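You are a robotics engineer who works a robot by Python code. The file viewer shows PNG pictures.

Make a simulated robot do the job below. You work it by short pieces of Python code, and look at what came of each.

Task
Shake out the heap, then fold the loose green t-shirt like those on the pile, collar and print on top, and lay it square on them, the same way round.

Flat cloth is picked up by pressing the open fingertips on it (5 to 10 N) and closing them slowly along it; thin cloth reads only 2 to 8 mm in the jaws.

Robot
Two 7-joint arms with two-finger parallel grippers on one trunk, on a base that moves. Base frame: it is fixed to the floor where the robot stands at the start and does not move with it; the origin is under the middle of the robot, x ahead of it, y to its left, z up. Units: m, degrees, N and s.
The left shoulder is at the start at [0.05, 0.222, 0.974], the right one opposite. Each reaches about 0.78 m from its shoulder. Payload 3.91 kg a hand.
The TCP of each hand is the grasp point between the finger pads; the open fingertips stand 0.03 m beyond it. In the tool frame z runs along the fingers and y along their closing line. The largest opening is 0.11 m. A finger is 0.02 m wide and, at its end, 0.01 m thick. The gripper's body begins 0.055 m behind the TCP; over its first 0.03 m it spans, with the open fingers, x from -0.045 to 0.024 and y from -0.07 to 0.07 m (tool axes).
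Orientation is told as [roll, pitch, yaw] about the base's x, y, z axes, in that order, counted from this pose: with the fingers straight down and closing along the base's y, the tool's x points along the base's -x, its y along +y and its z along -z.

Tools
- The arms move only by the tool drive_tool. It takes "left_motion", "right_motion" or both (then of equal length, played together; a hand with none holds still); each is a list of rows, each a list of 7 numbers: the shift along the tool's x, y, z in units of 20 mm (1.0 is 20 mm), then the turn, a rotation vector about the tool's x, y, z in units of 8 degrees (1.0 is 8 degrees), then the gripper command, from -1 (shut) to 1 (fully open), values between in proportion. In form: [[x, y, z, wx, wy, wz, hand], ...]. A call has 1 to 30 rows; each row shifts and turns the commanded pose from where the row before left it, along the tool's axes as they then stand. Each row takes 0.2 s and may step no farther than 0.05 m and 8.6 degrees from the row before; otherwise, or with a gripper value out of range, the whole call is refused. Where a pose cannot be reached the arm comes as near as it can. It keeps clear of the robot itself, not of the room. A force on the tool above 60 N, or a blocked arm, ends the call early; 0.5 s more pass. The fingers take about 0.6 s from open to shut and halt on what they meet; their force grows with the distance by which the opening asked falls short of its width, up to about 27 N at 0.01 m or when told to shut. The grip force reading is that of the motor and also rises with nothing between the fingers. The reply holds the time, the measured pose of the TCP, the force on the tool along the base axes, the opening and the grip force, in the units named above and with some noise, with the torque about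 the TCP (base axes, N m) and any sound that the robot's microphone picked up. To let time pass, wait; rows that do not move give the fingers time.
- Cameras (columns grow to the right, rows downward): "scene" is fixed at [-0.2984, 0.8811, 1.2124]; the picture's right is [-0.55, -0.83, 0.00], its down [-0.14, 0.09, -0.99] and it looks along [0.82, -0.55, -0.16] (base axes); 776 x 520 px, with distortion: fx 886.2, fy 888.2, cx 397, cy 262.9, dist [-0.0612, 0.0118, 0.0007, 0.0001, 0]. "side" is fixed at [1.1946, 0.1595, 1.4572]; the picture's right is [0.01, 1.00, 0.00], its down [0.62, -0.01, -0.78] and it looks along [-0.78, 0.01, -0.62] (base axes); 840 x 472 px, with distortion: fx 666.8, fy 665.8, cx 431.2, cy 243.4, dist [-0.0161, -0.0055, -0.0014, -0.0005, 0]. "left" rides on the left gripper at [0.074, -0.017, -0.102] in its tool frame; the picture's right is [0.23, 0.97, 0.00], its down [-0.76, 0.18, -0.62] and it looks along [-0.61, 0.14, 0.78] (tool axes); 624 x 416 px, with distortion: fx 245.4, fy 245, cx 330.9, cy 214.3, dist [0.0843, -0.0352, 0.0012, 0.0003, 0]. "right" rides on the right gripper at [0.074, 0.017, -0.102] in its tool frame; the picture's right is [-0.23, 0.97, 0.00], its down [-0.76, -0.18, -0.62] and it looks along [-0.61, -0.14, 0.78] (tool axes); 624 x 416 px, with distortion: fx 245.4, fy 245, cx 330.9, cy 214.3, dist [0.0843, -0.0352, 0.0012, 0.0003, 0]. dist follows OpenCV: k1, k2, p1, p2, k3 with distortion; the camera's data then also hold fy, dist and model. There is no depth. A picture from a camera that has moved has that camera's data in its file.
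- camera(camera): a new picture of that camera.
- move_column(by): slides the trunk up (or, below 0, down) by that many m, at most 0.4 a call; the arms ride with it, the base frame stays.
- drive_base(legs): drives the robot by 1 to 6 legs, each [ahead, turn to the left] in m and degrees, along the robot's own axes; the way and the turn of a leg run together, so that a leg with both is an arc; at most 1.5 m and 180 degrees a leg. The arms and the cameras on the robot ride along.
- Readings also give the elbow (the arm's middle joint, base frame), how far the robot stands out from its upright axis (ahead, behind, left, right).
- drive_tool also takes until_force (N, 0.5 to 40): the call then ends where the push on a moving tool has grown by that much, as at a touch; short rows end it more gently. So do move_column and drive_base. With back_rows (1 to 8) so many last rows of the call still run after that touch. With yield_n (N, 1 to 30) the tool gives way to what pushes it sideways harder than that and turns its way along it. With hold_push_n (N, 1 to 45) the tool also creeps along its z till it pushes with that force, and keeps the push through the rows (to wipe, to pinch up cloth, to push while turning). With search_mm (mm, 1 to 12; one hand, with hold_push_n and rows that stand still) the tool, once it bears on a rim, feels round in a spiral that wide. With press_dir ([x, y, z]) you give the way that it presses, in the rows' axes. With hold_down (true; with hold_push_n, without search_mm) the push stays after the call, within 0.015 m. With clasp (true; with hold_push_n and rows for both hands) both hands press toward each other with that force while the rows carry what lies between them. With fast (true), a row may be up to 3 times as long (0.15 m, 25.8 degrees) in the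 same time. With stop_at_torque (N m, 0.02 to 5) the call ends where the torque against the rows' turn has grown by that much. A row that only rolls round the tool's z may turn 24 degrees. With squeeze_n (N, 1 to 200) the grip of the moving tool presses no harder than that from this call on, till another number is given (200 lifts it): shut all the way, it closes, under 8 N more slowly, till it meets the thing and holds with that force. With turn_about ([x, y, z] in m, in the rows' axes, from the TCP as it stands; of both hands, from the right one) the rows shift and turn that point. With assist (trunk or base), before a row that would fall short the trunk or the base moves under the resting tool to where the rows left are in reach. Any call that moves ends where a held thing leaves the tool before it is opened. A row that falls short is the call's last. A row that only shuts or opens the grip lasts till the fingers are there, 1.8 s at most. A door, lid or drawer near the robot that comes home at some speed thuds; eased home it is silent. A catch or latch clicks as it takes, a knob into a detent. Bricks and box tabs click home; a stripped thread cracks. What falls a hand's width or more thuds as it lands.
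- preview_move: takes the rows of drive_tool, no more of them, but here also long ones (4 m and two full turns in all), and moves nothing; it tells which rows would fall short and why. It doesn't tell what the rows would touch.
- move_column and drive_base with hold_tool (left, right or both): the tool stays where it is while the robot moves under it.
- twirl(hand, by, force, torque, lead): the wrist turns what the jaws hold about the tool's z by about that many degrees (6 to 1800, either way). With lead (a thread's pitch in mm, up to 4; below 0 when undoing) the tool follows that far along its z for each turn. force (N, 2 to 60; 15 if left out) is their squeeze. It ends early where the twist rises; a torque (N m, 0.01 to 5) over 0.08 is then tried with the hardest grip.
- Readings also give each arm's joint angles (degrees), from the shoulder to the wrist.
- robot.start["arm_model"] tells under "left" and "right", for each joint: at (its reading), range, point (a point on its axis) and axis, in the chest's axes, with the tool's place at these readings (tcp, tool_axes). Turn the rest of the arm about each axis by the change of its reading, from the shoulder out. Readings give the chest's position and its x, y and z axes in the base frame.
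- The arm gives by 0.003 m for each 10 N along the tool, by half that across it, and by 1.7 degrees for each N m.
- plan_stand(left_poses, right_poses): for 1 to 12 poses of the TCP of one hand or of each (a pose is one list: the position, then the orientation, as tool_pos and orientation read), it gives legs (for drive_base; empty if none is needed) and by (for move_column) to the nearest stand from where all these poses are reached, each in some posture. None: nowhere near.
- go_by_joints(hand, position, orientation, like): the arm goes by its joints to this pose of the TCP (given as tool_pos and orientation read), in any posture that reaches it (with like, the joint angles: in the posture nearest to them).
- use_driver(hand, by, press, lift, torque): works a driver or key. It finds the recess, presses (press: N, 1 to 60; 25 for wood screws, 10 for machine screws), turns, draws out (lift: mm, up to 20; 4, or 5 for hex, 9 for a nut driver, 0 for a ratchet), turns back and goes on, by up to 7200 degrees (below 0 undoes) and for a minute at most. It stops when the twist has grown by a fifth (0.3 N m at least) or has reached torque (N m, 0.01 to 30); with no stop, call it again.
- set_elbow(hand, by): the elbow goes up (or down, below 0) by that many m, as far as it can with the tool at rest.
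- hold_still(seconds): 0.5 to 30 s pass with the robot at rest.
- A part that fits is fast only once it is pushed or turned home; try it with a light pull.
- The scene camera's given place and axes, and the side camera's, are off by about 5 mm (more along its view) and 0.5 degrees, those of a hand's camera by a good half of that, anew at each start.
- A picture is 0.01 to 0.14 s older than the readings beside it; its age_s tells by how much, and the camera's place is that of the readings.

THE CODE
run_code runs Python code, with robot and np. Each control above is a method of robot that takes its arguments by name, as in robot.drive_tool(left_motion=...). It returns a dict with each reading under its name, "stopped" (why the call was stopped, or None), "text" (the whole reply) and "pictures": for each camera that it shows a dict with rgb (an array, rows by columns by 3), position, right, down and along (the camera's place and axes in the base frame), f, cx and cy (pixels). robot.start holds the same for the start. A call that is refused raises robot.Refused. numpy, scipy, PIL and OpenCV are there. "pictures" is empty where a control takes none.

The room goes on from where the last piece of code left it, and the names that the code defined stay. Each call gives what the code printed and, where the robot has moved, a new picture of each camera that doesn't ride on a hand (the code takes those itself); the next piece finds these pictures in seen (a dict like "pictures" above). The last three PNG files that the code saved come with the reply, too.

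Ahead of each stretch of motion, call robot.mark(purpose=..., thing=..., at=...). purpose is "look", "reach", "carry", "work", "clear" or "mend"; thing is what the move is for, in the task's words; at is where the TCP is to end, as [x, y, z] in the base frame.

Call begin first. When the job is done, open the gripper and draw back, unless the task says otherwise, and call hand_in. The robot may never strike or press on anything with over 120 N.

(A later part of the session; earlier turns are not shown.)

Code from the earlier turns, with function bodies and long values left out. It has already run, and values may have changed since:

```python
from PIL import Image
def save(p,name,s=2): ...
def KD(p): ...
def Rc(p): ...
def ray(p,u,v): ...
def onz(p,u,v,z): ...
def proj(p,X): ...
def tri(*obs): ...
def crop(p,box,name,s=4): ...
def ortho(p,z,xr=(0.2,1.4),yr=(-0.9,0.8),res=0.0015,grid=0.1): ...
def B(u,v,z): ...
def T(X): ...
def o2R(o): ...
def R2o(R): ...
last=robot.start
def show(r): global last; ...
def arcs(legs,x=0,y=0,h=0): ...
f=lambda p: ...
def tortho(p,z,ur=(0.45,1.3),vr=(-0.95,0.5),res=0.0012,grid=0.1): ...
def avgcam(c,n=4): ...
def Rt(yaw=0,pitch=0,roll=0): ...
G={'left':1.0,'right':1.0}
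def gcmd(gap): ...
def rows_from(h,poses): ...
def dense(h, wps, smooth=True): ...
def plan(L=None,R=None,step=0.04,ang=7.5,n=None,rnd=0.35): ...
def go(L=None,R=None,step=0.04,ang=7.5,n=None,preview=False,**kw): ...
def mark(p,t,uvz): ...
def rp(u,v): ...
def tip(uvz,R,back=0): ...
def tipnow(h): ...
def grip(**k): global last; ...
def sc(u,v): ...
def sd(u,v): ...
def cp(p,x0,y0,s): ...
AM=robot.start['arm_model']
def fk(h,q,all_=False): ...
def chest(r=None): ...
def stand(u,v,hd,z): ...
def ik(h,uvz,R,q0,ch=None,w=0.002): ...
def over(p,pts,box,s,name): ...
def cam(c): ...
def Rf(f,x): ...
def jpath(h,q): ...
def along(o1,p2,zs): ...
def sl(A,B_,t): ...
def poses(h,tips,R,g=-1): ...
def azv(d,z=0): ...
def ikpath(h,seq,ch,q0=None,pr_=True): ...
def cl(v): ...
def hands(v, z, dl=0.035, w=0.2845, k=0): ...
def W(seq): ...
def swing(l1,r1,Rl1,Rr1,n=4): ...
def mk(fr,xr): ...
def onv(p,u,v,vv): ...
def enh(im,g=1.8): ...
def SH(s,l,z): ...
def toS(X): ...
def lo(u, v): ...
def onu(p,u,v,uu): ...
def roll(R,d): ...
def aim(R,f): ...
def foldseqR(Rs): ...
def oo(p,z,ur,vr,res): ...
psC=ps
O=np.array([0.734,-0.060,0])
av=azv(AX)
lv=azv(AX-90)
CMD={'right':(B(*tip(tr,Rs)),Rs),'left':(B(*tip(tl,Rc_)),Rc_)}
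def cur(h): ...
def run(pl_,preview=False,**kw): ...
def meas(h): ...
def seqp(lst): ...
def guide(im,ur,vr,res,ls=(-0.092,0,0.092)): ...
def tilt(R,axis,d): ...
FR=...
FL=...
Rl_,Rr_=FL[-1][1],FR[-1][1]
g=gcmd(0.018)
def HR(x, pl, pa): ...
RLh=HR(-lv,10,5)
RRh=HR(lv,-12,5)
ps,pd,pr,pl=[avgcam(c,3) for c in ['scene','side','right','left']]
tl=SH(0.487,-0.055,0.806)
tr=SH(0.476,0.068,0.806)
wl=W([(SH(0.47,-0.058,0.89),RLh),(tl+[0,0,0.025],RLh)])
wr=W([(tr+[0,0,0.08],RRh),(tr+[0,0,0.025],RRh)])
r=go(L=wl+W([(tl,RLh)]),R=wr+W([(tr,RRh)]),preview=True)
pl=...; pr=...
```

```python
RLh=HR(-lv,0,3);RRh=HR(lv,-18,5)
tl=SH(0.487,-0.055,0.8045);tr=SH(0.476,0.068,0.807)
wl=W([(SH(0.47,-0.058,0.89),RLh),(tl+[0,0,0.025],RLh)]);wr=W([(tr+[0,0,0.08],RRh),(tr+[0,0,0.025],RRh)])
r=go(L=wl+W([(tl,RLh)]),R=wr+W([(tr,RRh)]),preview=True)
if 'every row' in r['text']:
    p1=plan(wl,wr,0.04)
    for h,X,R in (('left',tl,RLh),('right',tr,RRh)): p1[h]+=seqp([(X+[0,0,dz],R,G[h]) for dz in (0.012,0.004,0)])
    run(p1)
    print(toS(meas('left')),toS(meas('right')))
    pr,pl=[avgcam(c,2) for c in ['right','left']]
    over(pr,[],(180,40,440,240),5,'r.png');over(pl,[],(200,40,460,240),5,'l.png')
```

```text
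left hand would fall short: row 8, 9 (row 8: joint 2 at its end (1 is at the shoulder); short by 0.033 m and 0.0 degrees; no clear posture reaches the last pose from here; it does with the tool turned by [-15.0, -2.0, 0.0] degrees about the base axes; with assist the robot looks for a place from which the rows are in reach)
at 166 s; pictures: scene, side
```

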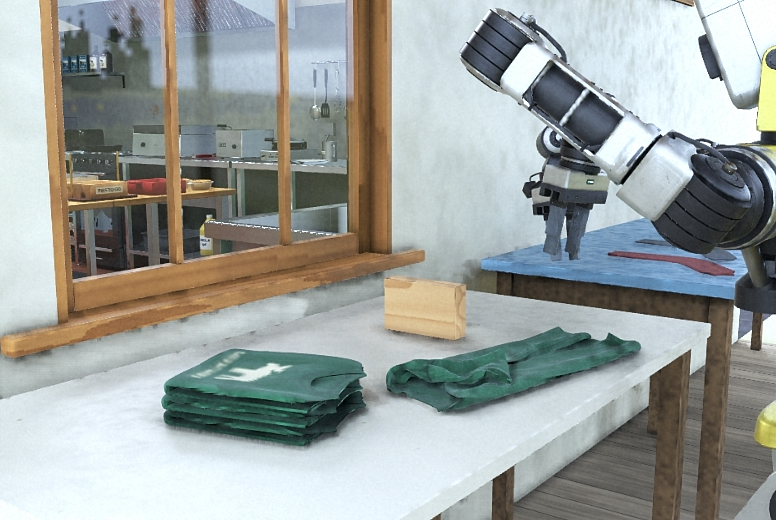

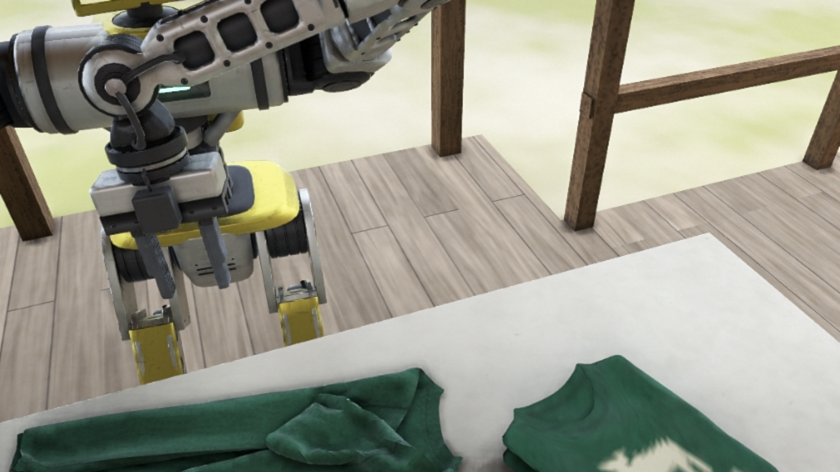

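```python
show(robot.drive_base(legs=[[0,-12]]));CMD.clear()
RLh=HR(-lv,8,4);RRh=HR(lv,-12,5)
tl=SH(0.487,-0.055,0.8055);tr=SH(0.476,0.068,0.806)
wl=W([(SH(0.475,-0.058,0.89),RLh),(tl+[0,0,0.025],RLh)]);wr=W([(tr+[0,0,0.08],RRh),(tr+[0,0,0.025],RRh)])
r=go(L=wl+W([(tl,RLh)]),R=wr+W([(tr,RRh)]),preview=True)
if 'every row' in r['text']:
    p1=plan(wl,wr,0.04)
    for h,X,R in (('left',tl,RLh),('right',tr,RRh)): p1[h]+=seqp([(X+[0,0,dz],R,G[h]) for dz in (0.012,0.004,0)])
    run(p1)
    print(toS(meas('left')),toS(meas('right')))
    pr,pl=[avgcam(c,2) for c in ['right','left']]
    over(pr,[],(180,40,440,240),5,'r.png');over(pl,[],(200,40,460,240),5,'l.png')
```

```text
t 167.4 stopped None base [0.3421, -0.1821, 3.7] chest z 1.1126
  left uvz [ 0.598 -0.371  1.03 ] ori [5.3, -9.6, -2.8] F [0.4, 1.1, 0.6] gap 0.045 gf 0.0 q [128.0, 15.6, -106.0, 113.0, 112.5, -77.5, 83.9]
  right uvz [ 0.661 -0.623  0.978] ori [-5.3, -12.3, 179.0] F [1.8, 1.9, 0.4] gap 0.0454 gf 0.1 q [88.7, 39.6, -78.3, 81.3, -79.7, 104.9, 49.4]
every row is in reach
t 169.8 stopped None base [0.3421, -0.1821, 3.6] chest z 1.1128
  left uvz [ 0.586 -0.53   0.835] ori [4.2, -7.9, 9.0] F [0.9, 0.8, 0.7] gap 0.045 gf 0.1 q [94.5, -17.5, -113.0, 73.8, 93.6, -72.9, 96.6]
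  right uvz [ 0.719 -0.544  0.835] ori [-4.9, -11.8, -169.3] F [1.5, 0.5, 1.3] gap 0.0454 gf 0.0 q [77.2, 19.8, -85.5, 62.7, -89.9, 91.4, 36.0]
   left joints allow a turn about the tool's z of [260.0, -70.0]
   right joints allow a turn about the tool's z of [130.0, -200.0]
[ 0.487 -0.055  0.806] [0.476 0.068 0.806]
at 170 s; pictures: scene, side, r.png, l.png
```

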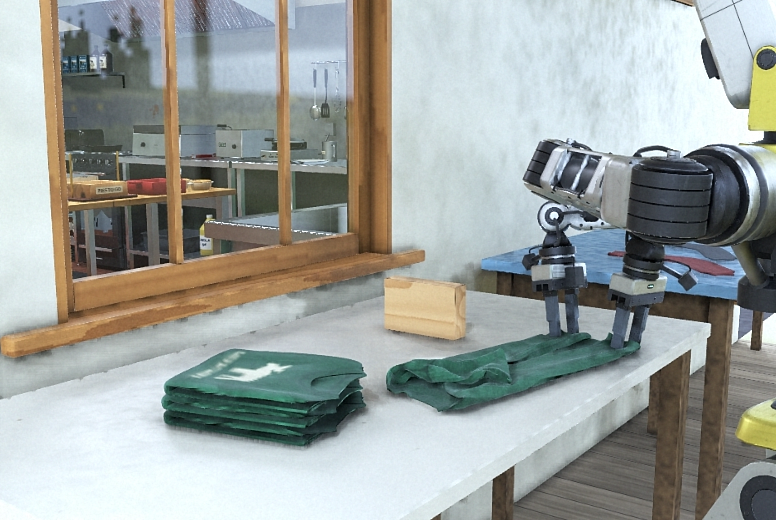

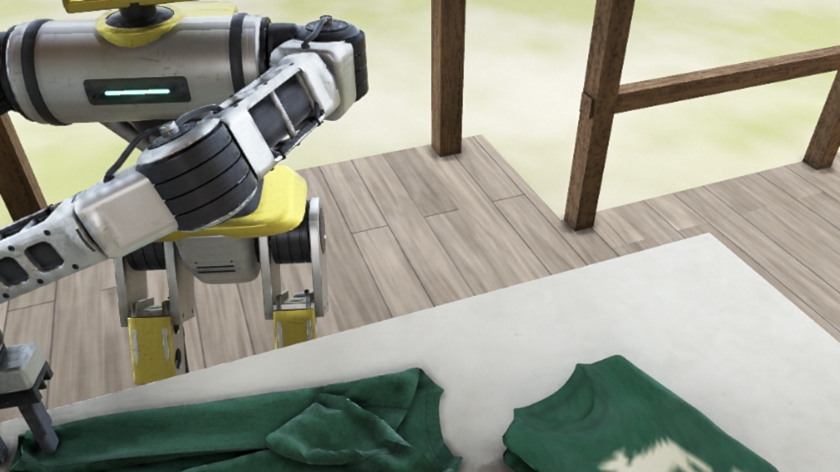

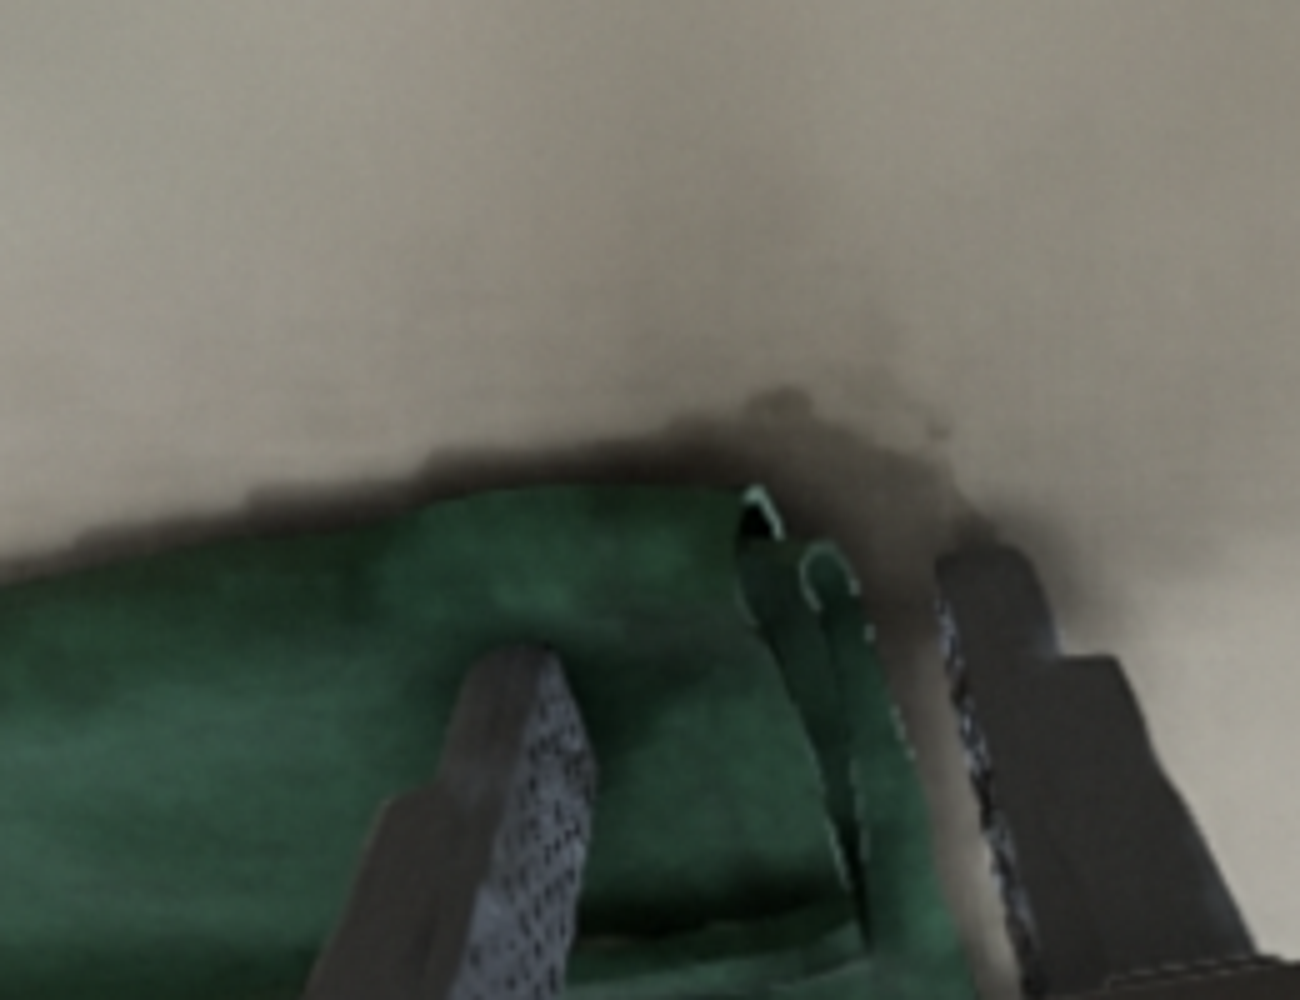

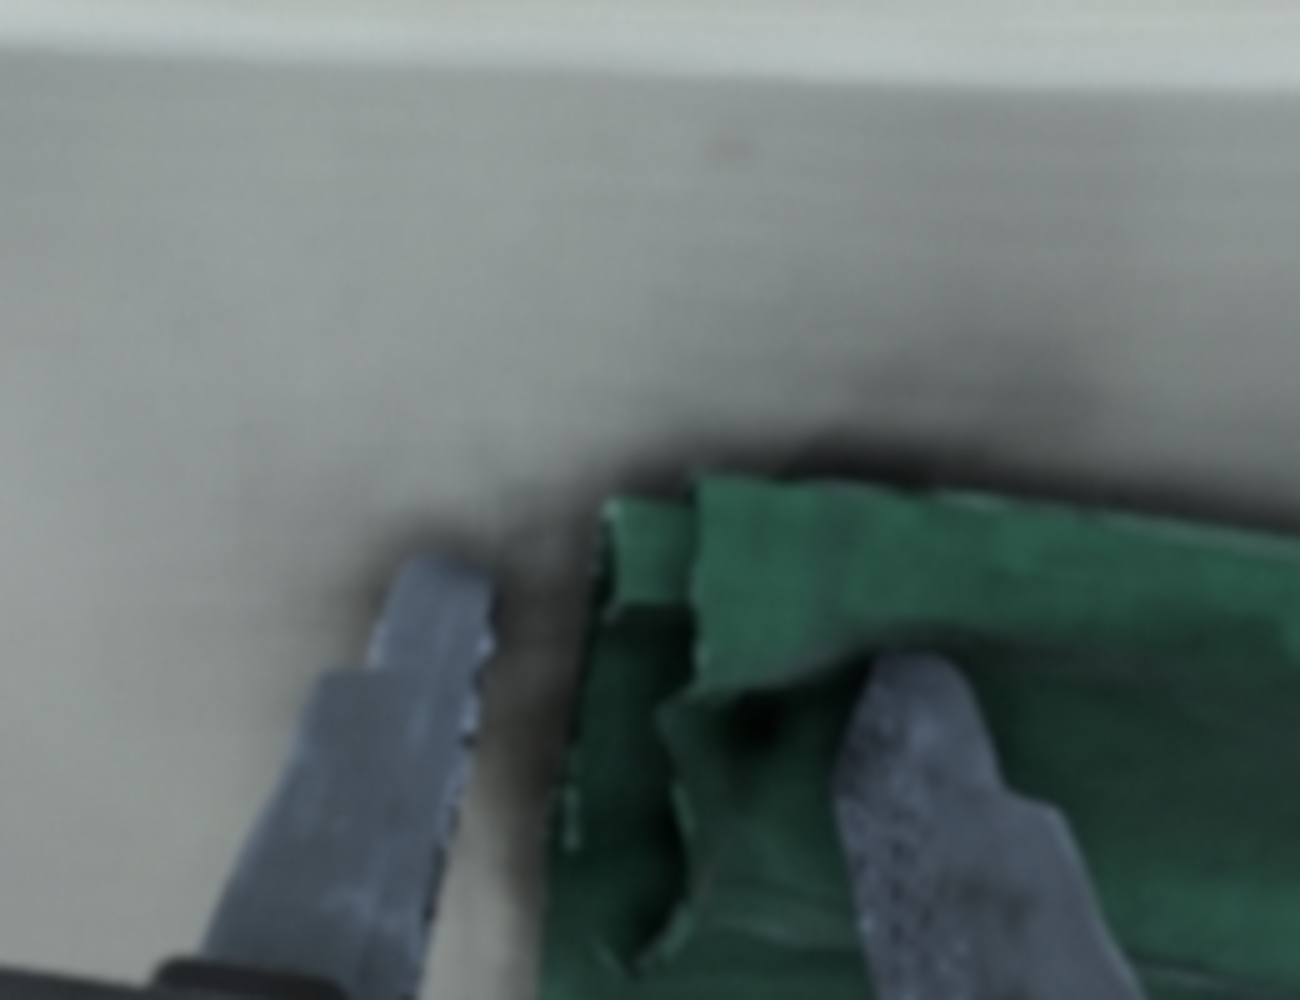

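```python
pl,pr,ps,pd=cam('left'),cam('right'),cam('scene'),cam('side')
a=Image.fromarray(np.hstack([pl['rgb'],pr['rgb']]));a=a.resize((int(a.width*1.5),int(a.height*1.5)),Image.LANCZOS);a.save('h.png')
save(ps,'s.png',1.6);save(pd,'d.png',1.6)
show(last)
print(toS(meas('left')),toS(meas('right')),av,lv,O)
print(AM['left']['range'],AM['right']['range'])
```

```text
t 169.8 stopped None base [0.3421, -0.1821, 3.6] chest z 1.1128
  left uvz [ 0.586 -0.53   0.835] ori [4.2, -7.9, 9.0] F [0.9, 0.8, 0.7] gap 0.045 gf 0.1 q [94.5, -17.5, -113.0, 73.8, 93.6, -72.9, 96.6]
  right uvz [ 0.719 -0.544  0.835] ori [-4.9, -11.8, -169.3] F [1.5, 0.5, 1.3] gap 0.0454 gf 0.0 q [77.2, 19.8, -85.5, 62.7, -89.9, 91.4, 36.0]
[ 0.487 -0.055  0.806] [0.476 0.068 0.806] [0.184 0.983 0.   ] [ 0.983 -0.184  0.   ] [ 0.734 -0.06   0.   ]
[[-66.0, 170.0], [-23.0, 147.0], [-147.0, 147.0], [2.0, 144.0], [-164.0, 164.0], [-115.0, 115.0], [-172.0, 172.0]] [[-66.0, 170.0], [-23.0, 147.0], [-147.0, 147.0], [2.0, 144.0], [-164.0, 164.0], [-115.0, 115.0], [-172.0, 172.0]]
at 170 s; pictures: h.png, s.png, d.png
```

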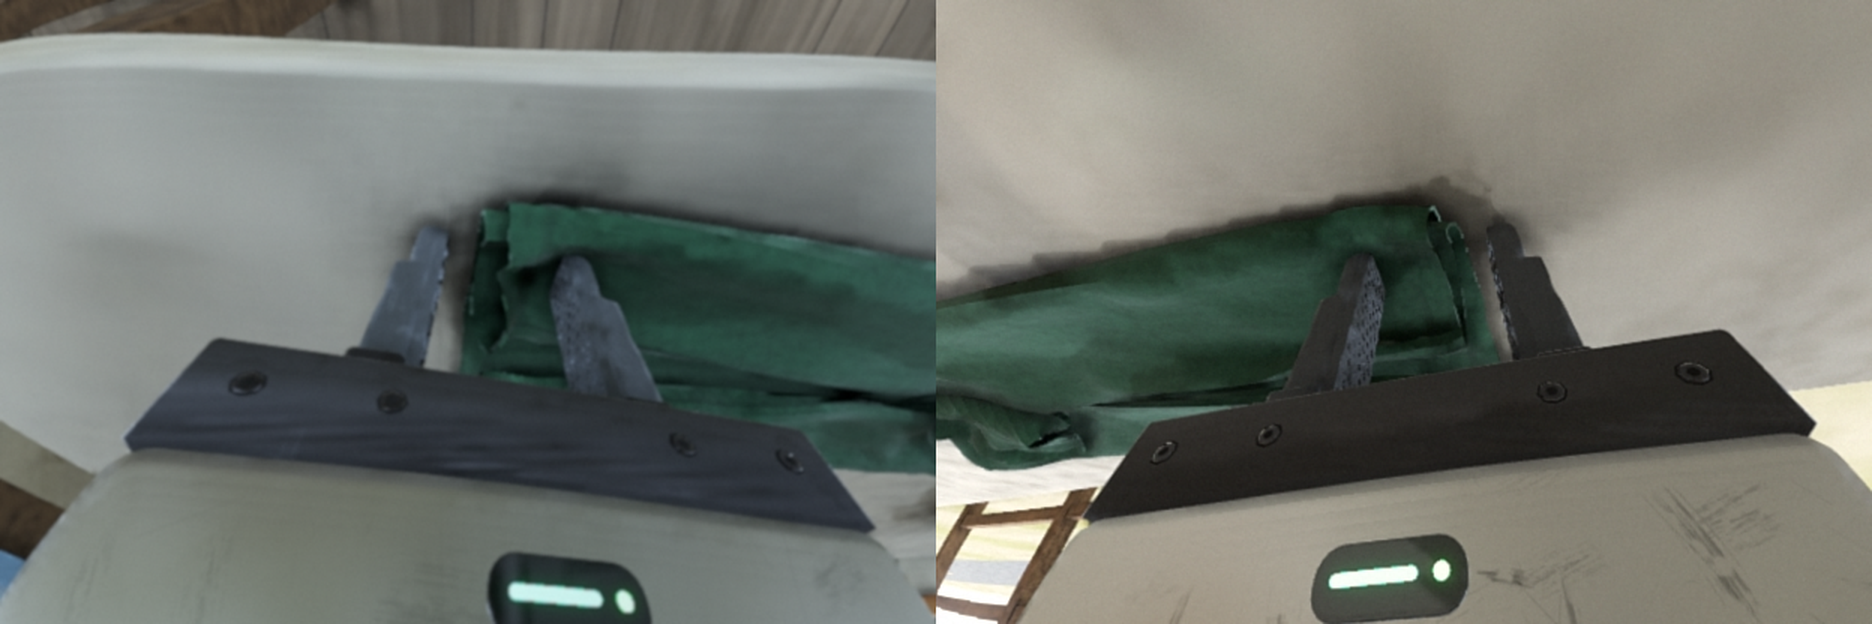

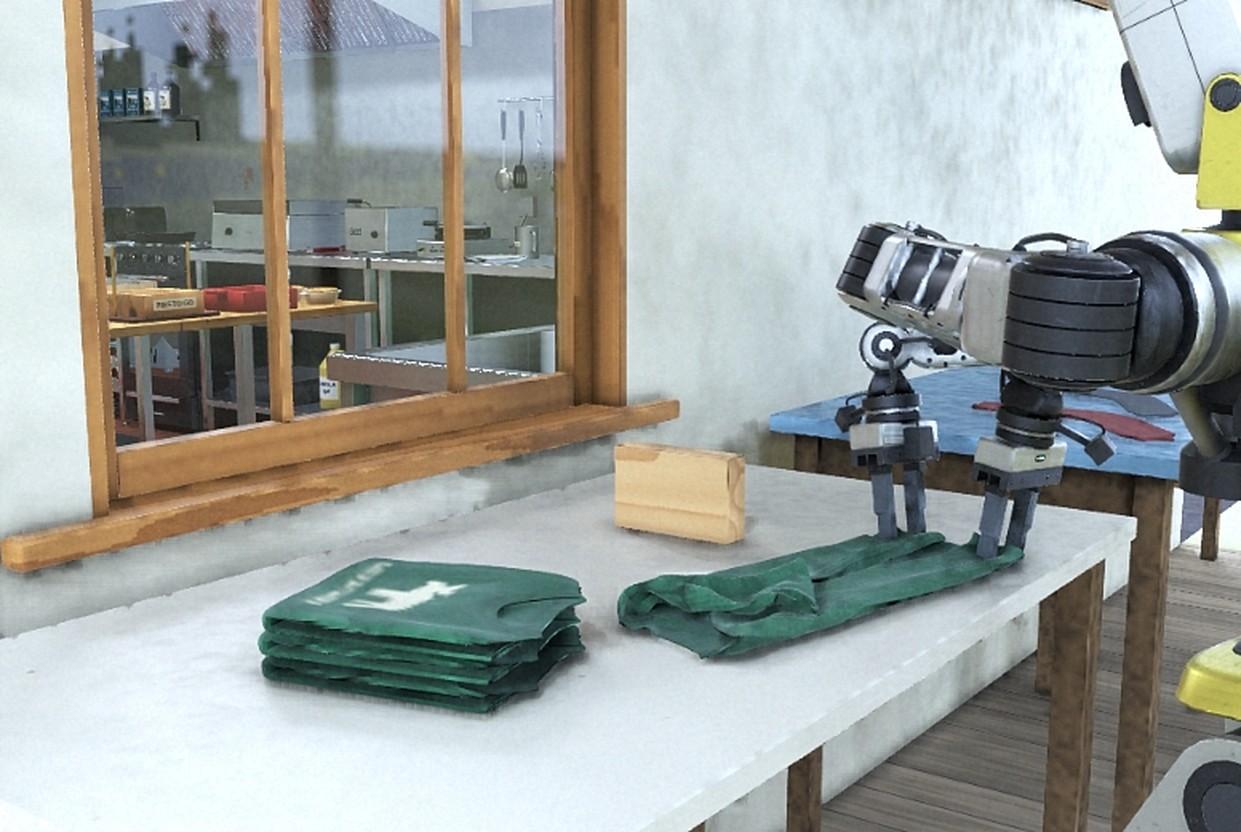

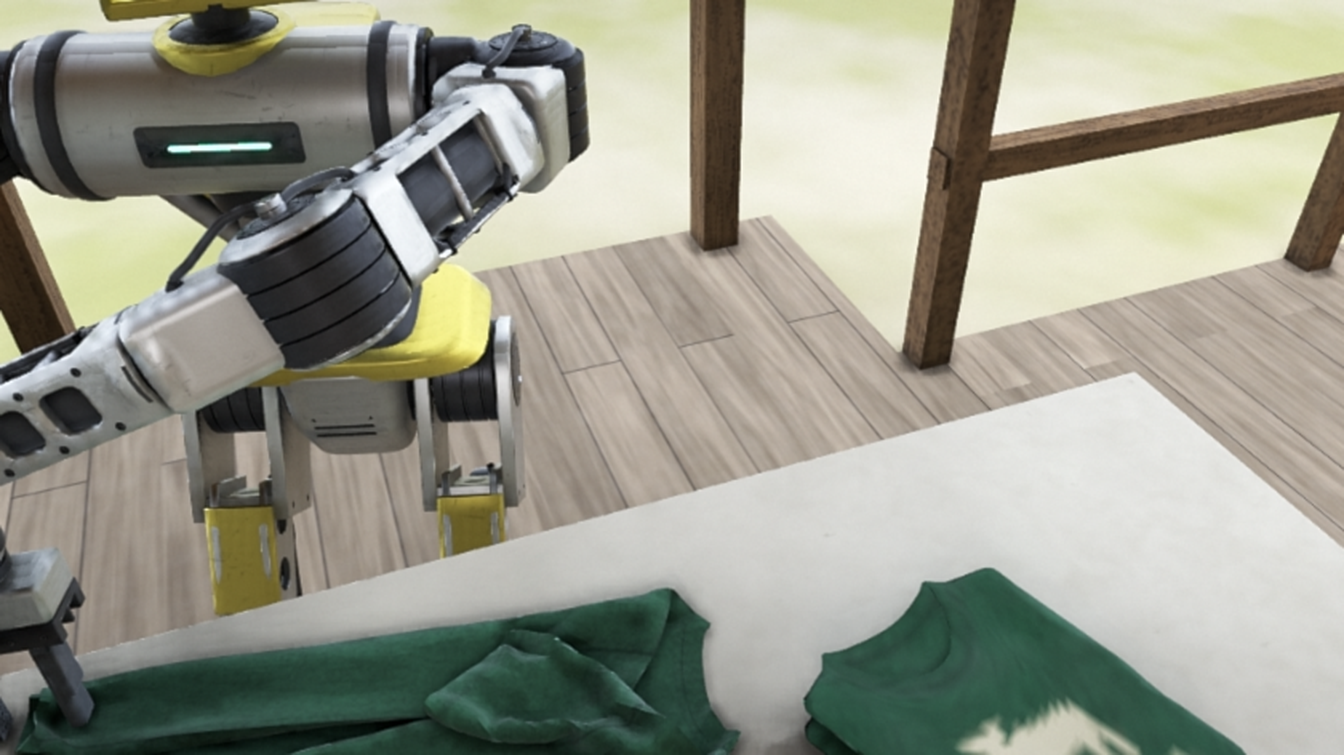

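```python
mark('reach','hem of the green t-shirt',tip(SH(0.47,-0.055,0.803),RLh))
tl2=SH(0.487,-0.055,0.8025);tr2=SH(0.476,0.068,0.803)
r=run({'left':seqp([(tl2,RLh,G['left'])]*3),'right':seqp([(tr2,RRh,G['right'])]*3)})
print(toS(meas('left')),toS(meas('right')))
```

```text
t 170.5 stopped None base [0.3421, -0.1821, 3.6] chest z 1.1129
  left uvz [ 0.586 -0.53   0.833] ori [4.2, -8.0, 9.0] F [1.3, 0.9, 3.8] gap 0.0452 gf 0.2 q [94.2, -17.6, -113.2, 73.6, 93.4, -72.8, 96.5]
  right uvz [ 0.719 -0.544  0.834] ori [-4.9, -11.8, -169.4] F [2.7, 0.8, 4.9] gap 0.0454 gf 0.1 q [77.1, 19.7, -85.5, 62.6, -90.0, 91.2, 35.9]
   left_mean force [1.21, 0.91, 3.5]
   right_mean force [2.55, 0.79, 4.8]
   left joints allow a turn about the tool's z of [260.0, -70.0]
   right joints allow a turn about the tool's z of [130.0, -200.0]
[ 0.488 -0.055  0.804] [0.476 0.068 0.805]
at 171 s; pictures: scene, side
```

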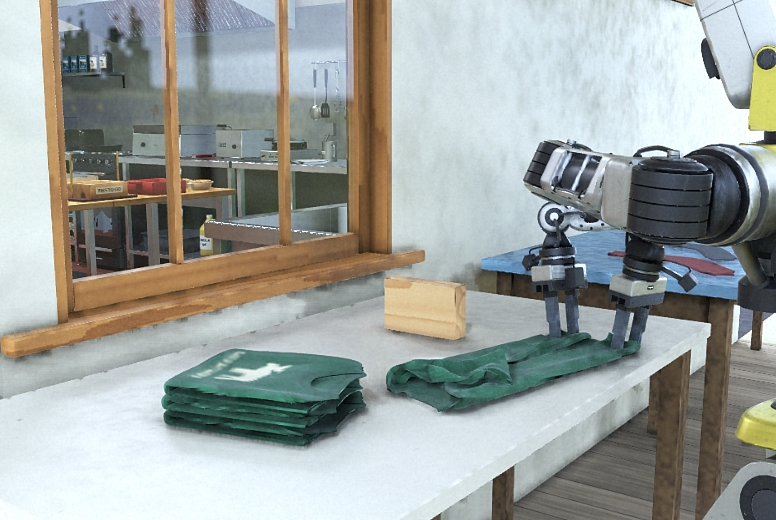

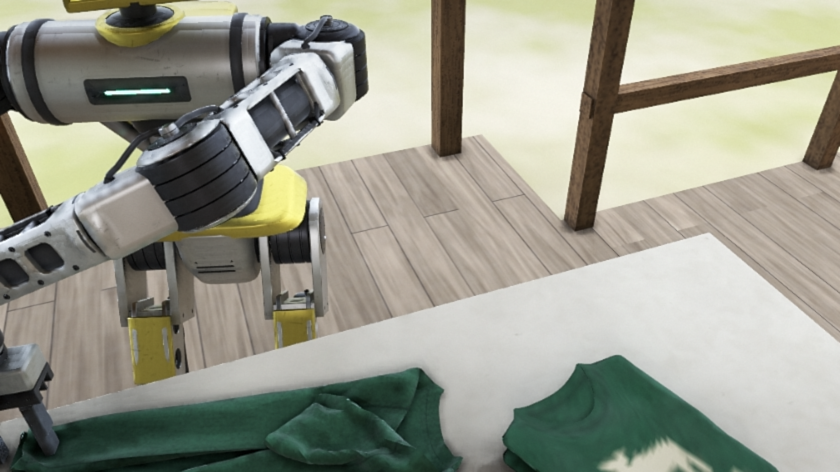

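```python
Ls=[];Rs=[]
for gap in [0.039,0.032,0.025,0.018,0.011,0.004,0.0,0.0]:
    d=(0.045-max(gap,0.006))/2
    Ls.append((tl2+av*d*0.85-np.array([0,0,d*0.07]),RLh,gcmd(gap)));Rs.append((tr2+av*d*0.85-np.array([0,0,d*0.07]),RRh,gcmd(gap)))
r=run({'left':seqp(Ls),'right':seqp(Rs)})
print(toS(meas('left')),toS(meas('right')))
pl,pr=cam('left'),cam('right')
a=Image.fromarray(np.hstack([pl['rgb'][80:300,200:480],pr['rgb'][80:300,200:480]]));a=a.resize((int(a.width*3),int(a.height*3)),Image.LANCZOS);a.save('h.png')
```

```text
t 177.5 stopped None base [0.3421, -0.1821, 3.6] chest z 1.1128
  left uvz [ 0.587 -0.515  0.834] ori [3.9, -7.9, 9.0] F [2.2, -3.1, 6.8] gap 0.0074 gf 8.9 q [94.9, -14.5, -113.2, 78.3, 92.5, -72.1, 98.2]
  right uvz [ 0.721 -0.529  0.834] ori [-5.3, -11.7, -169.2] F [0.7, -1.6, 6.7] gap 0.0047 gf 17.4 q [77.0, 17.9, -85.4, 62.1, -89.9, 90.9, 37.1]
   left_mean force [2.13, -3.06, 6.8]
   right_mean force [0.61, -1.71, 6.65]
   left joints allow a turn about the tool's z of [270.0, -70.0]
   right joints allow a turn about the tool's z of [130.0, -210.0]
[ 0.472 -0.056  0.804] [0.461 0.068 0.805]
at 178 s; pictures: scene, side, h.png
```

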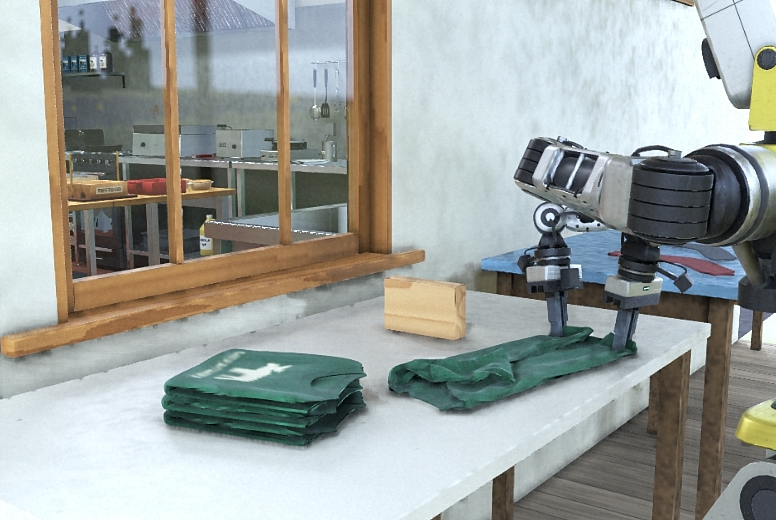

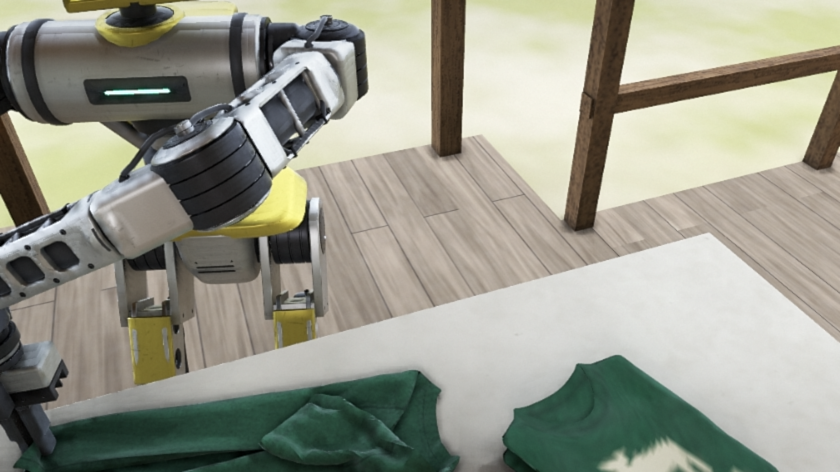

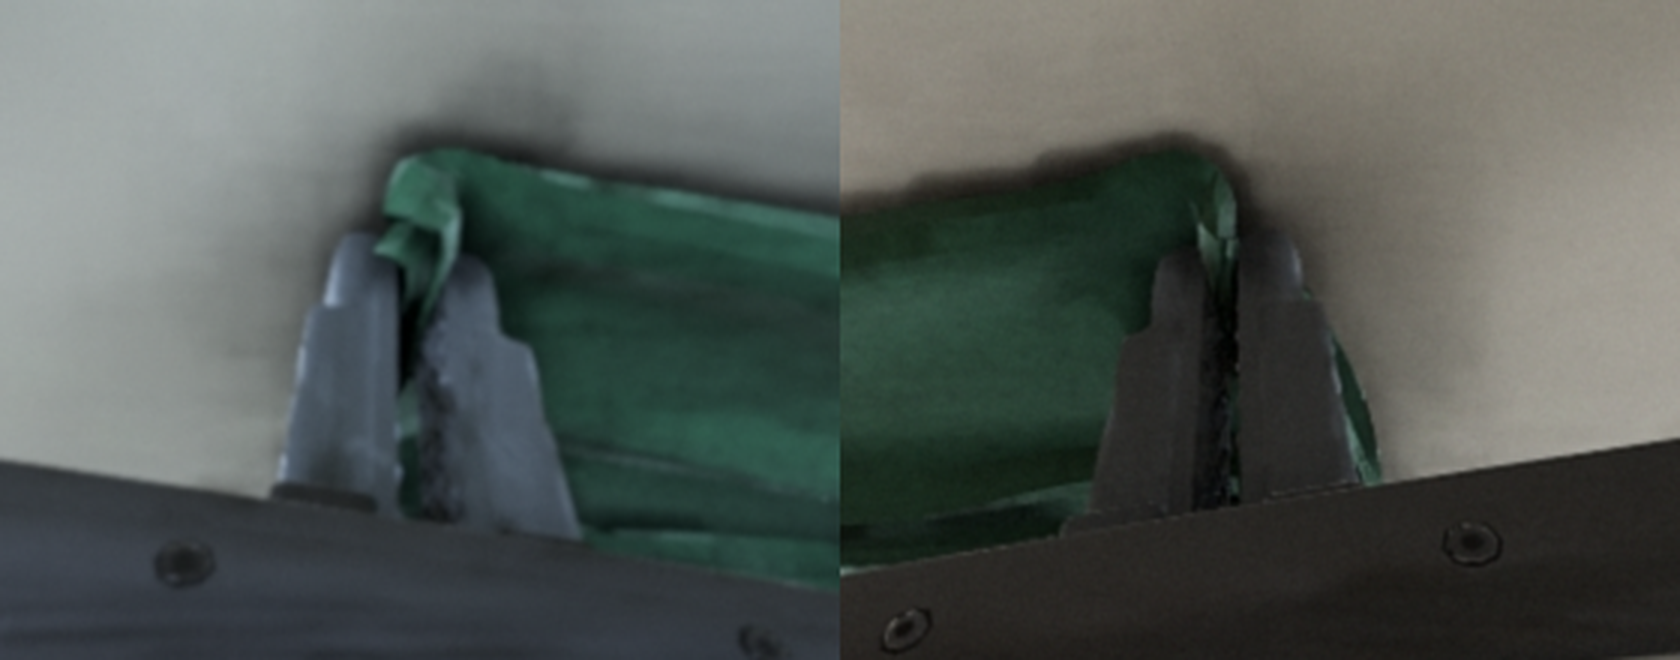

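```python
def foldpose(t,endlean=-18):
    # t 0..1 along the cross fold
    out=[]
    for (s0,l,x,pl0_,pa0) in ((0.471,-0.055,-lv,8,4),(0.460,0.068,lv,-12,5)):
        s1=0.045;c=(s0+s1)/2;r_=(s0-s1)/2
        s=c+r_*np.cos(np.pi*t)*(0.55+0.45*abs(np.cos(np.pi*t)))**0.5
        z=0.805+0.035*t+0.165*np.sin(np.pi*t)**1.15
        pa=np.interp(t,[0,0.25,0.5,1],[pa0,12,5,endlean])
        out.append((SH(s,l,z),HR(x,pl0_,pa)))
    return out
ch=chest()
ts=np.linspace(0,1,11)
for i,h in enumerate(['left','right']):
    ikpath(h,[foldpose(t)[i] for t in ts],ch)
print(last['text'])
```

```text
left [ 0.593 -0.513  0.805] [  95.  -14. -113.   78.   93.  -72.   98.] 0.0 0.0 [ 0.616 -0.26   1.13 ]
left [ 0.596 -0.5    0.851] [ 100.  -13. -109.   81.   97.  -79.   97.] 0.0 0.0 [ 0.617 -0.253  1.158]
left [ 0.602 -0.465  0.902] [ 107.   -7. -106.   87.  101.  -85.   96.] 0.0 0.0 [ 0.624 -0.226  1.192]
left [ 0.612 -0.415  0.945] [ 112.    3. -103.   98.  104.  -87.   96.] 0.0 0.0 [ 0.636 -0.173  1.222]
left [ 0.622 -0.357  0.975] [ 116.   17. -101.  110.  105.  -88.   94.] 0.0 0.0 [ 0.641 -0.101  1.237]
left [ 0.632 -0.303  0.988] [ 118.   30. -101.  119.  105.  -88.   91.] 0.0 0.0 [ 0.636 -0.032  1.234]
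left [ 0.643 -0.25   0.982] [ 118.   46. -101.  127.  103.  -86.   85.] 0.0 0.0 [0.617 0.043 1.213]
left [ 0.653 -0.192  0.959] [ 116.   63. -104.  132.   98.  -83.   74.] 0.0 0.0 [0.577 0.113 1.175]
left [ 0.663 -0.142  0.923] [ 112.   78. -108.  133.   93.  -78.   61.] 0.0 0.0 [0.525 0.162 1.137]
left [ 0.669 -0.107  0.879] [ 107.   88. -112.  130.   90.  -70.   48.] 0.0 0.0 [0.484 0.184 1.114]
left [ 0.672 -0.094  0.84 ] [ 103.   91. -117.  126.   90.  -61.   40.] 0.0 0.0 [0.469 0.189 1.107]
right [ 0.716 -0.525  0.805] [ 77.  18. -85.  62. -90.  91.  37.] 0.0 0.0 [ 0.495 -0.666  1.05 ]
right [ 0.718 -0.513  0.851] [ 80.  18. -83.  64. -86.  94.  39.] 0.0 0.0 [ 0.496 -0.671  1.068]
right [ 0.725 -0.478  0.902] [ 84.  15. -80.  64. -83.  97.  42.] 0.0 0.0 [ 0.506 -0.657  1.088]
right [ 0.734 -0.429  0.945] [ 89.   7. -78.  58. -81. 100.  46.] 0.0 0.0 [ 0.524 -0.619  1.112]
right [ 0.745 -0.373  0.975] [ 94.  -6. -79.  45. -81. 103.  47.] 0.0 0.0 [ 0.539 -0.554  1.137]
right [ 0.754 -0.321  0.988] [100. -23. -90.  21. -71. 104.  40.] 0.001 0.1 [ 0.533 -0.463  1.161]
right [ 0.764 -0.268  0.982] [100. -23. -90.  31. -72. 100.  50.] 0.033 3.9 [ 0.533 -0.463  1.161]
right [ 0.775 -0.213  0.959] [ 98. -23. -90.  39. -76.  95.  58.] 0.071 8.6 [ 0.535 -0.464  1.15 ]
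right [ 0.784 -0.163  0.923] [ 94. -23. -90.  45. -81.  91.  64.] 0.109 13.2 [ 0.537 -0.465  1.13 ]
right [ 0.79  -0.129  0.879] [ 88. -23. -90.  48. -88.  89.  67.] 0.141 17.1 [ 0.537 -0.465  1.103]
right [ 0.793 -0.117  0.84 ] [ 83. -23. -90.  50. -95.  89.  69.] 0.161 19.4 [ 0.535 -0.464  1.079]
time: 177.5
left_tool_pos: [0.7287, -0.2819, 0.834]
left_orientation: [3.9, -7.9, 9.0]
left_ft_force: [2.2, -3.1, 6.8]
left_mean force: [2.13, -3.06, 6.8]
left_wrist_torque: [0.15, 0.28, 0.07]
left_finger_gap: 0.0074
left_grip_force: 8.9
left_joint angles: [94.9, -14.5, -113.2, 78.3, 92.5, -72.1, 98.2]
left_elbow: [0.668, -0.034, 1.129]
right_tool_pos: [0.8593, -0.2488, 0.8343]
right_orientation: [-5.3, -11.7, -169.2]
right_ft_force: [0.7, -1.6, 6.7]
right_mean force: [0.61, -1.71, 6.65]
right_wrist_torque: [-0.06, -0.07, -0.12]
right_finger_gap: 0.0047
right_grip_force: 17.4
right_joint angles: [77.0, 17.9, -85.4, 62.1, -89.9, 90.9, 37.1]
right_elbow: [0.694, -0.458, 1.0489]
left joints allow a turn about the tool's z of: [270.0, -70.0]
right joints allow a turn about the tool's z of: [130.0, -210.0]
trunk travel left (down, up): [-0.355, 0.128]
robot x, y, heading: [0.3421, -0.1821, 3.6]
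stands out: [0.63, 0.29, 0.29, 0.36]
chest position: [0.3431, -0.1841, 1.1128]
chest axes: [[0.9981, 0.0619, 0.0009], [-0.0619, 0.9981, 0.0001], [-0.0009, -0.0001, 1.0]]
at 178 s; pictures: none, as the robot has not moved
```

```python
def segd(a,b,c,d):
    t=np.linspace(0,1,12)[:,None];P=a+(b-a)*t;Q=c+(d-c)*t
    return np.linalg.norm(P[:,None]-Q[None],axis=-1).min()
def score(poses,ch,q0=None,pr_=False):
    q={h:np.array(last[h+'_joint angles'],float) if q0 is None else q0[h] for h in ('left','right')}
    worst=0;mm=999;dm=9
    for P in poses:
        pts={}
        for i,h in enumerate(('left','right')):
            q[h],e,a_,el=ik(h,tip(*P[i]),P[i][1],q[h],ch);rg=np.array(AM[h]['range'])
            worst=max(worst,e+a_*0.002);m=np.minimum(q[h]-rg[:,0],rg[:,1]-q[h]);m[3]=min(q[h][3]-20,rg[3,1]-q[h][3]);mm=min(mm,m.min())
            p,Rq,pp=fk(h,q[h],True);pts[h]=(pp[3],pp[5],p)
        d=min(segd(pts['left'][0],pts['left'][1],pts['right'][0],pts['right'][1]),segd(pts['left'][1],pts['left'][2],pts['right'][0],pts['right'][1]),segd(pts['left'][0],pts['left'][1],pts['right'][1],pts['right'][2]))
        dm=min(dm,d)
        if pr_: print(np.array(P[0][0]),q['left'].round(0),q['right'].round(0),round(worst,3),round(d,3))
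    return round(worst,3),round(mm,0),round(dm,3),q
pa_=azv(17);pn_=azv(107);PC=np.array([0.742,0.05,0])
def PP(s,l,z): return PC+pa_*s+pn_*l+np.array([0,0,z])
def HP(side,lean,spl=9): # side +1 left hand; fingers lean 'lean' deg away from the robot
    f=pa_*np.sin(np.radians(lean))-np.array([0,0,1.])*np.cos(np.radians(lean))-side*pn_*np.tan(np.radians(spl))
    return Rf(f,side*pn_)
def place(s,z,lean): return [(PP(s,0.0615,z),HP(1,lean)),(PP(s,-0.0615,z),HP(-1,lean))]
foldP=[foldpose(t) for t in (0.42,0.6,0.8,1.0)]+[[(SH(0.02,-0.055,0.805),HR(-lv,8,-12)),(SH(0.02,0.068,0.805),HR(lv,-12,-12))]]
placeP=[place(0.1,1.12,15),place(0.24,1.10,30),place(0.15,1.03,40),place(0.02,0.88,45)]
import itertools,time
t0=time.time()
for u,v,hd in itertools.product((0.26,0.31,0.35),(-0.29,-0.23,-0.17),(5,15,25)):
    ch=stand(u,v,hd,1.113)
    a=score(foldP,ch);b=score(placeP,ch,a[3])
    print(u,v,hd,a[:3],b[:3])
print(time.time()-t0)
```

```text
0.26 -0.29 5 (np.float64(0.101), np.float64(-4.0), np.float64(0.149)) (np.float64(0.226), np.float64(-18.0), np.float64(0.21))
0.26 -0.29 15 (np.float64(0.063), np.float64(-12.0), np.float64(0.143)) (np.float64(0.196), np.float64(-18.0), np.float64(0.206))
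0.26 -0.29 25 (np.float64(0.029), np.float64(-12.0), np.float64(0.154)) (np.float64(0.162), np.float64(-18.0), np.float64(0.19))
0.26 -0.23 5 (np.float64(0.065), np.float64(-12.0), np.float64(0.128)) (np.float64(0.143), np.float64(-12.0), np.float64(0.19))
0.26 -0.23 15 (np.float64(0.029), np.float64(-12.0), np.float64(0.144)) (np.float64(0.219), np.float64(-18.0), np.float64(0.19))
0.26 -0.23 25 (np.float64(0.06), np.float64(0.0), np.float64(0.166)) (np.float64(0.183), np.float64(-18.0), np.float64(0.19))
0.26 -0.17 5 (np.float64(0.033), np.float64(-12.0), np.float64(0.133)) (np.float64(0.109), np.float64(-12.0), np.float64(0.19))
0.26 -0.17 15 (np.float64(0.068), np.float64(-4.0), np.float64(0.147)) (np.float64(0.074), np.float64(-12.0), np.float64(0.19))
0.26 -0.17 25 (np.float64(0.111), np.float64(0.0), np.float64(0.177)) (np.float64(0.07), np.float64(-12.0), np.float64(0.19))
0.31 -0.29 5 (np.float64(0.073), np.float64(0.0), np.float64(0.161)) (np.float64(0.152), np.float64(0.0), np.float64(0.19))
0.31 -0.29 15 (np.float64(0.032), np.float64(-7.0), np.float64(0.164)) (np.float64(0.235), np.float64(-18.0), np.float64(0.193))
0.31 -0.29 25 (np.float64(0.0), np.float64(-1.0), np.float64(0.175)) (np.float64(0.202), np.float64(-18.0), np.float64(0.189))
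0.31 -0.23 5 (np.float64(0.033), np.float64(0.0), np.float64(0.161)) (np.float64(0.11), np.float64(0.0), np.float64(0.19))
0.31 -0.23 15 (np.float64(0.009), np.float64(0.0), np.float64(0.17)) (np.float64(0.261), np.float64(-18.0), np.float64(0.191))
0.31 -0.23 25 (np.float64(0.05), np.float64(0.0), np.float64(0.188)) (np.float64(0.226), np.float64(-18.0), np.float64(0.19))
0.31 -0.17 5 (np.float64(0.02), np.float64(0.0), np.float64(0.157)) (np.float64(0.073), np.float64(-6.0), np.float64(0.19))
0.31 -0.17 15 (np.float64(0.062), np.float64(0.0), np.float64(0.182)) (np.float64(0.039), np.float64(-12.0), np.float64(0.19))
0.31 -0.17 25 (np.float64(0.102), np.float64(0.0), np.float64(0.188)) (np.float64(0.027), np.float64(-12.0), np.float64(0.19))
0.35 -0.29 5 (np.float64(0.053), np.float64(0.0), np.float64(0.18)) (np.float64(0.13), np.float64(0.0), np.float64(0.19))
0.35 -0.29 15 (np.float64(0.01), np.float64(-1.0), np.float64(0.173)) (np.float64(0.086), np.float64(-3.0), np.float64(0.19))
0.35 -0.29 25 (np.float64(0.0), np.float64(1.0), np.float64(0.191)) (np.float64(0.232), np.float64(-18.0), np.float64(0.189))
0.35 -0.23 5 (np.float64(0.01), np.float64(0.0), np.float64(0.171)) (np.float64(0.086), np.float64(0.0), np.float64(0.19))
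0.35 -0.23 15 (np.float64(0.009), np.float64(0.0), np.float64(0.188)) (np.float64(0.047), np.float64(-10.0), np.float64(0.19))
0.35 -0.23 25 (np.float64(0.045), np.float64(0.0), np.float64(0.192)) (np.float64(0.013), np.float64(-12.0), np.float64(0.19))
0.35 -0.17 5 (np.float64(0.023), np.float64(0.0), np.float64(0.182)) (np.float64(0.047), np.float64(-2.0), np.float64(0.19))
0.35 -0.17 15 (np.float64(0.062), np.float64(0.0), np.float64(0.191)) (np.float64(0.012), np.float64(-12.0), np.float64(0.19))
0.35 -0.17 25 (np.float64(0.097), np.float64(0.0), np.float64(0.192)) (np.float64(0.0), np.float64(0.0), np.float64(0.19))
16.698585987091064
at 178 s; pictures: none, as the robot has not moved
```

```python
ps,pd=cam('scene'),cam('side')
c,C=chest()
def CH(x,y,z): return T(np.array([c[0],c[1],0])+C@np.array([x,y,0])+np.array([0,0,z]))
pts=[CH(0.085,0.15,0.82),CH(0.085,-0.15,0.82),CH(0.085,0,0.82),CH(0,0.15,0.82),CH(0.05,0.17,0.75),CH(0.05,0.17,0.65)]
over(pd,pts,(60,100,400,400),3,'d.png');over(ps,pts,(600,250,776,520),3,'s.png')
```

```text
at 178 s; pictures: d.png, s.png
```

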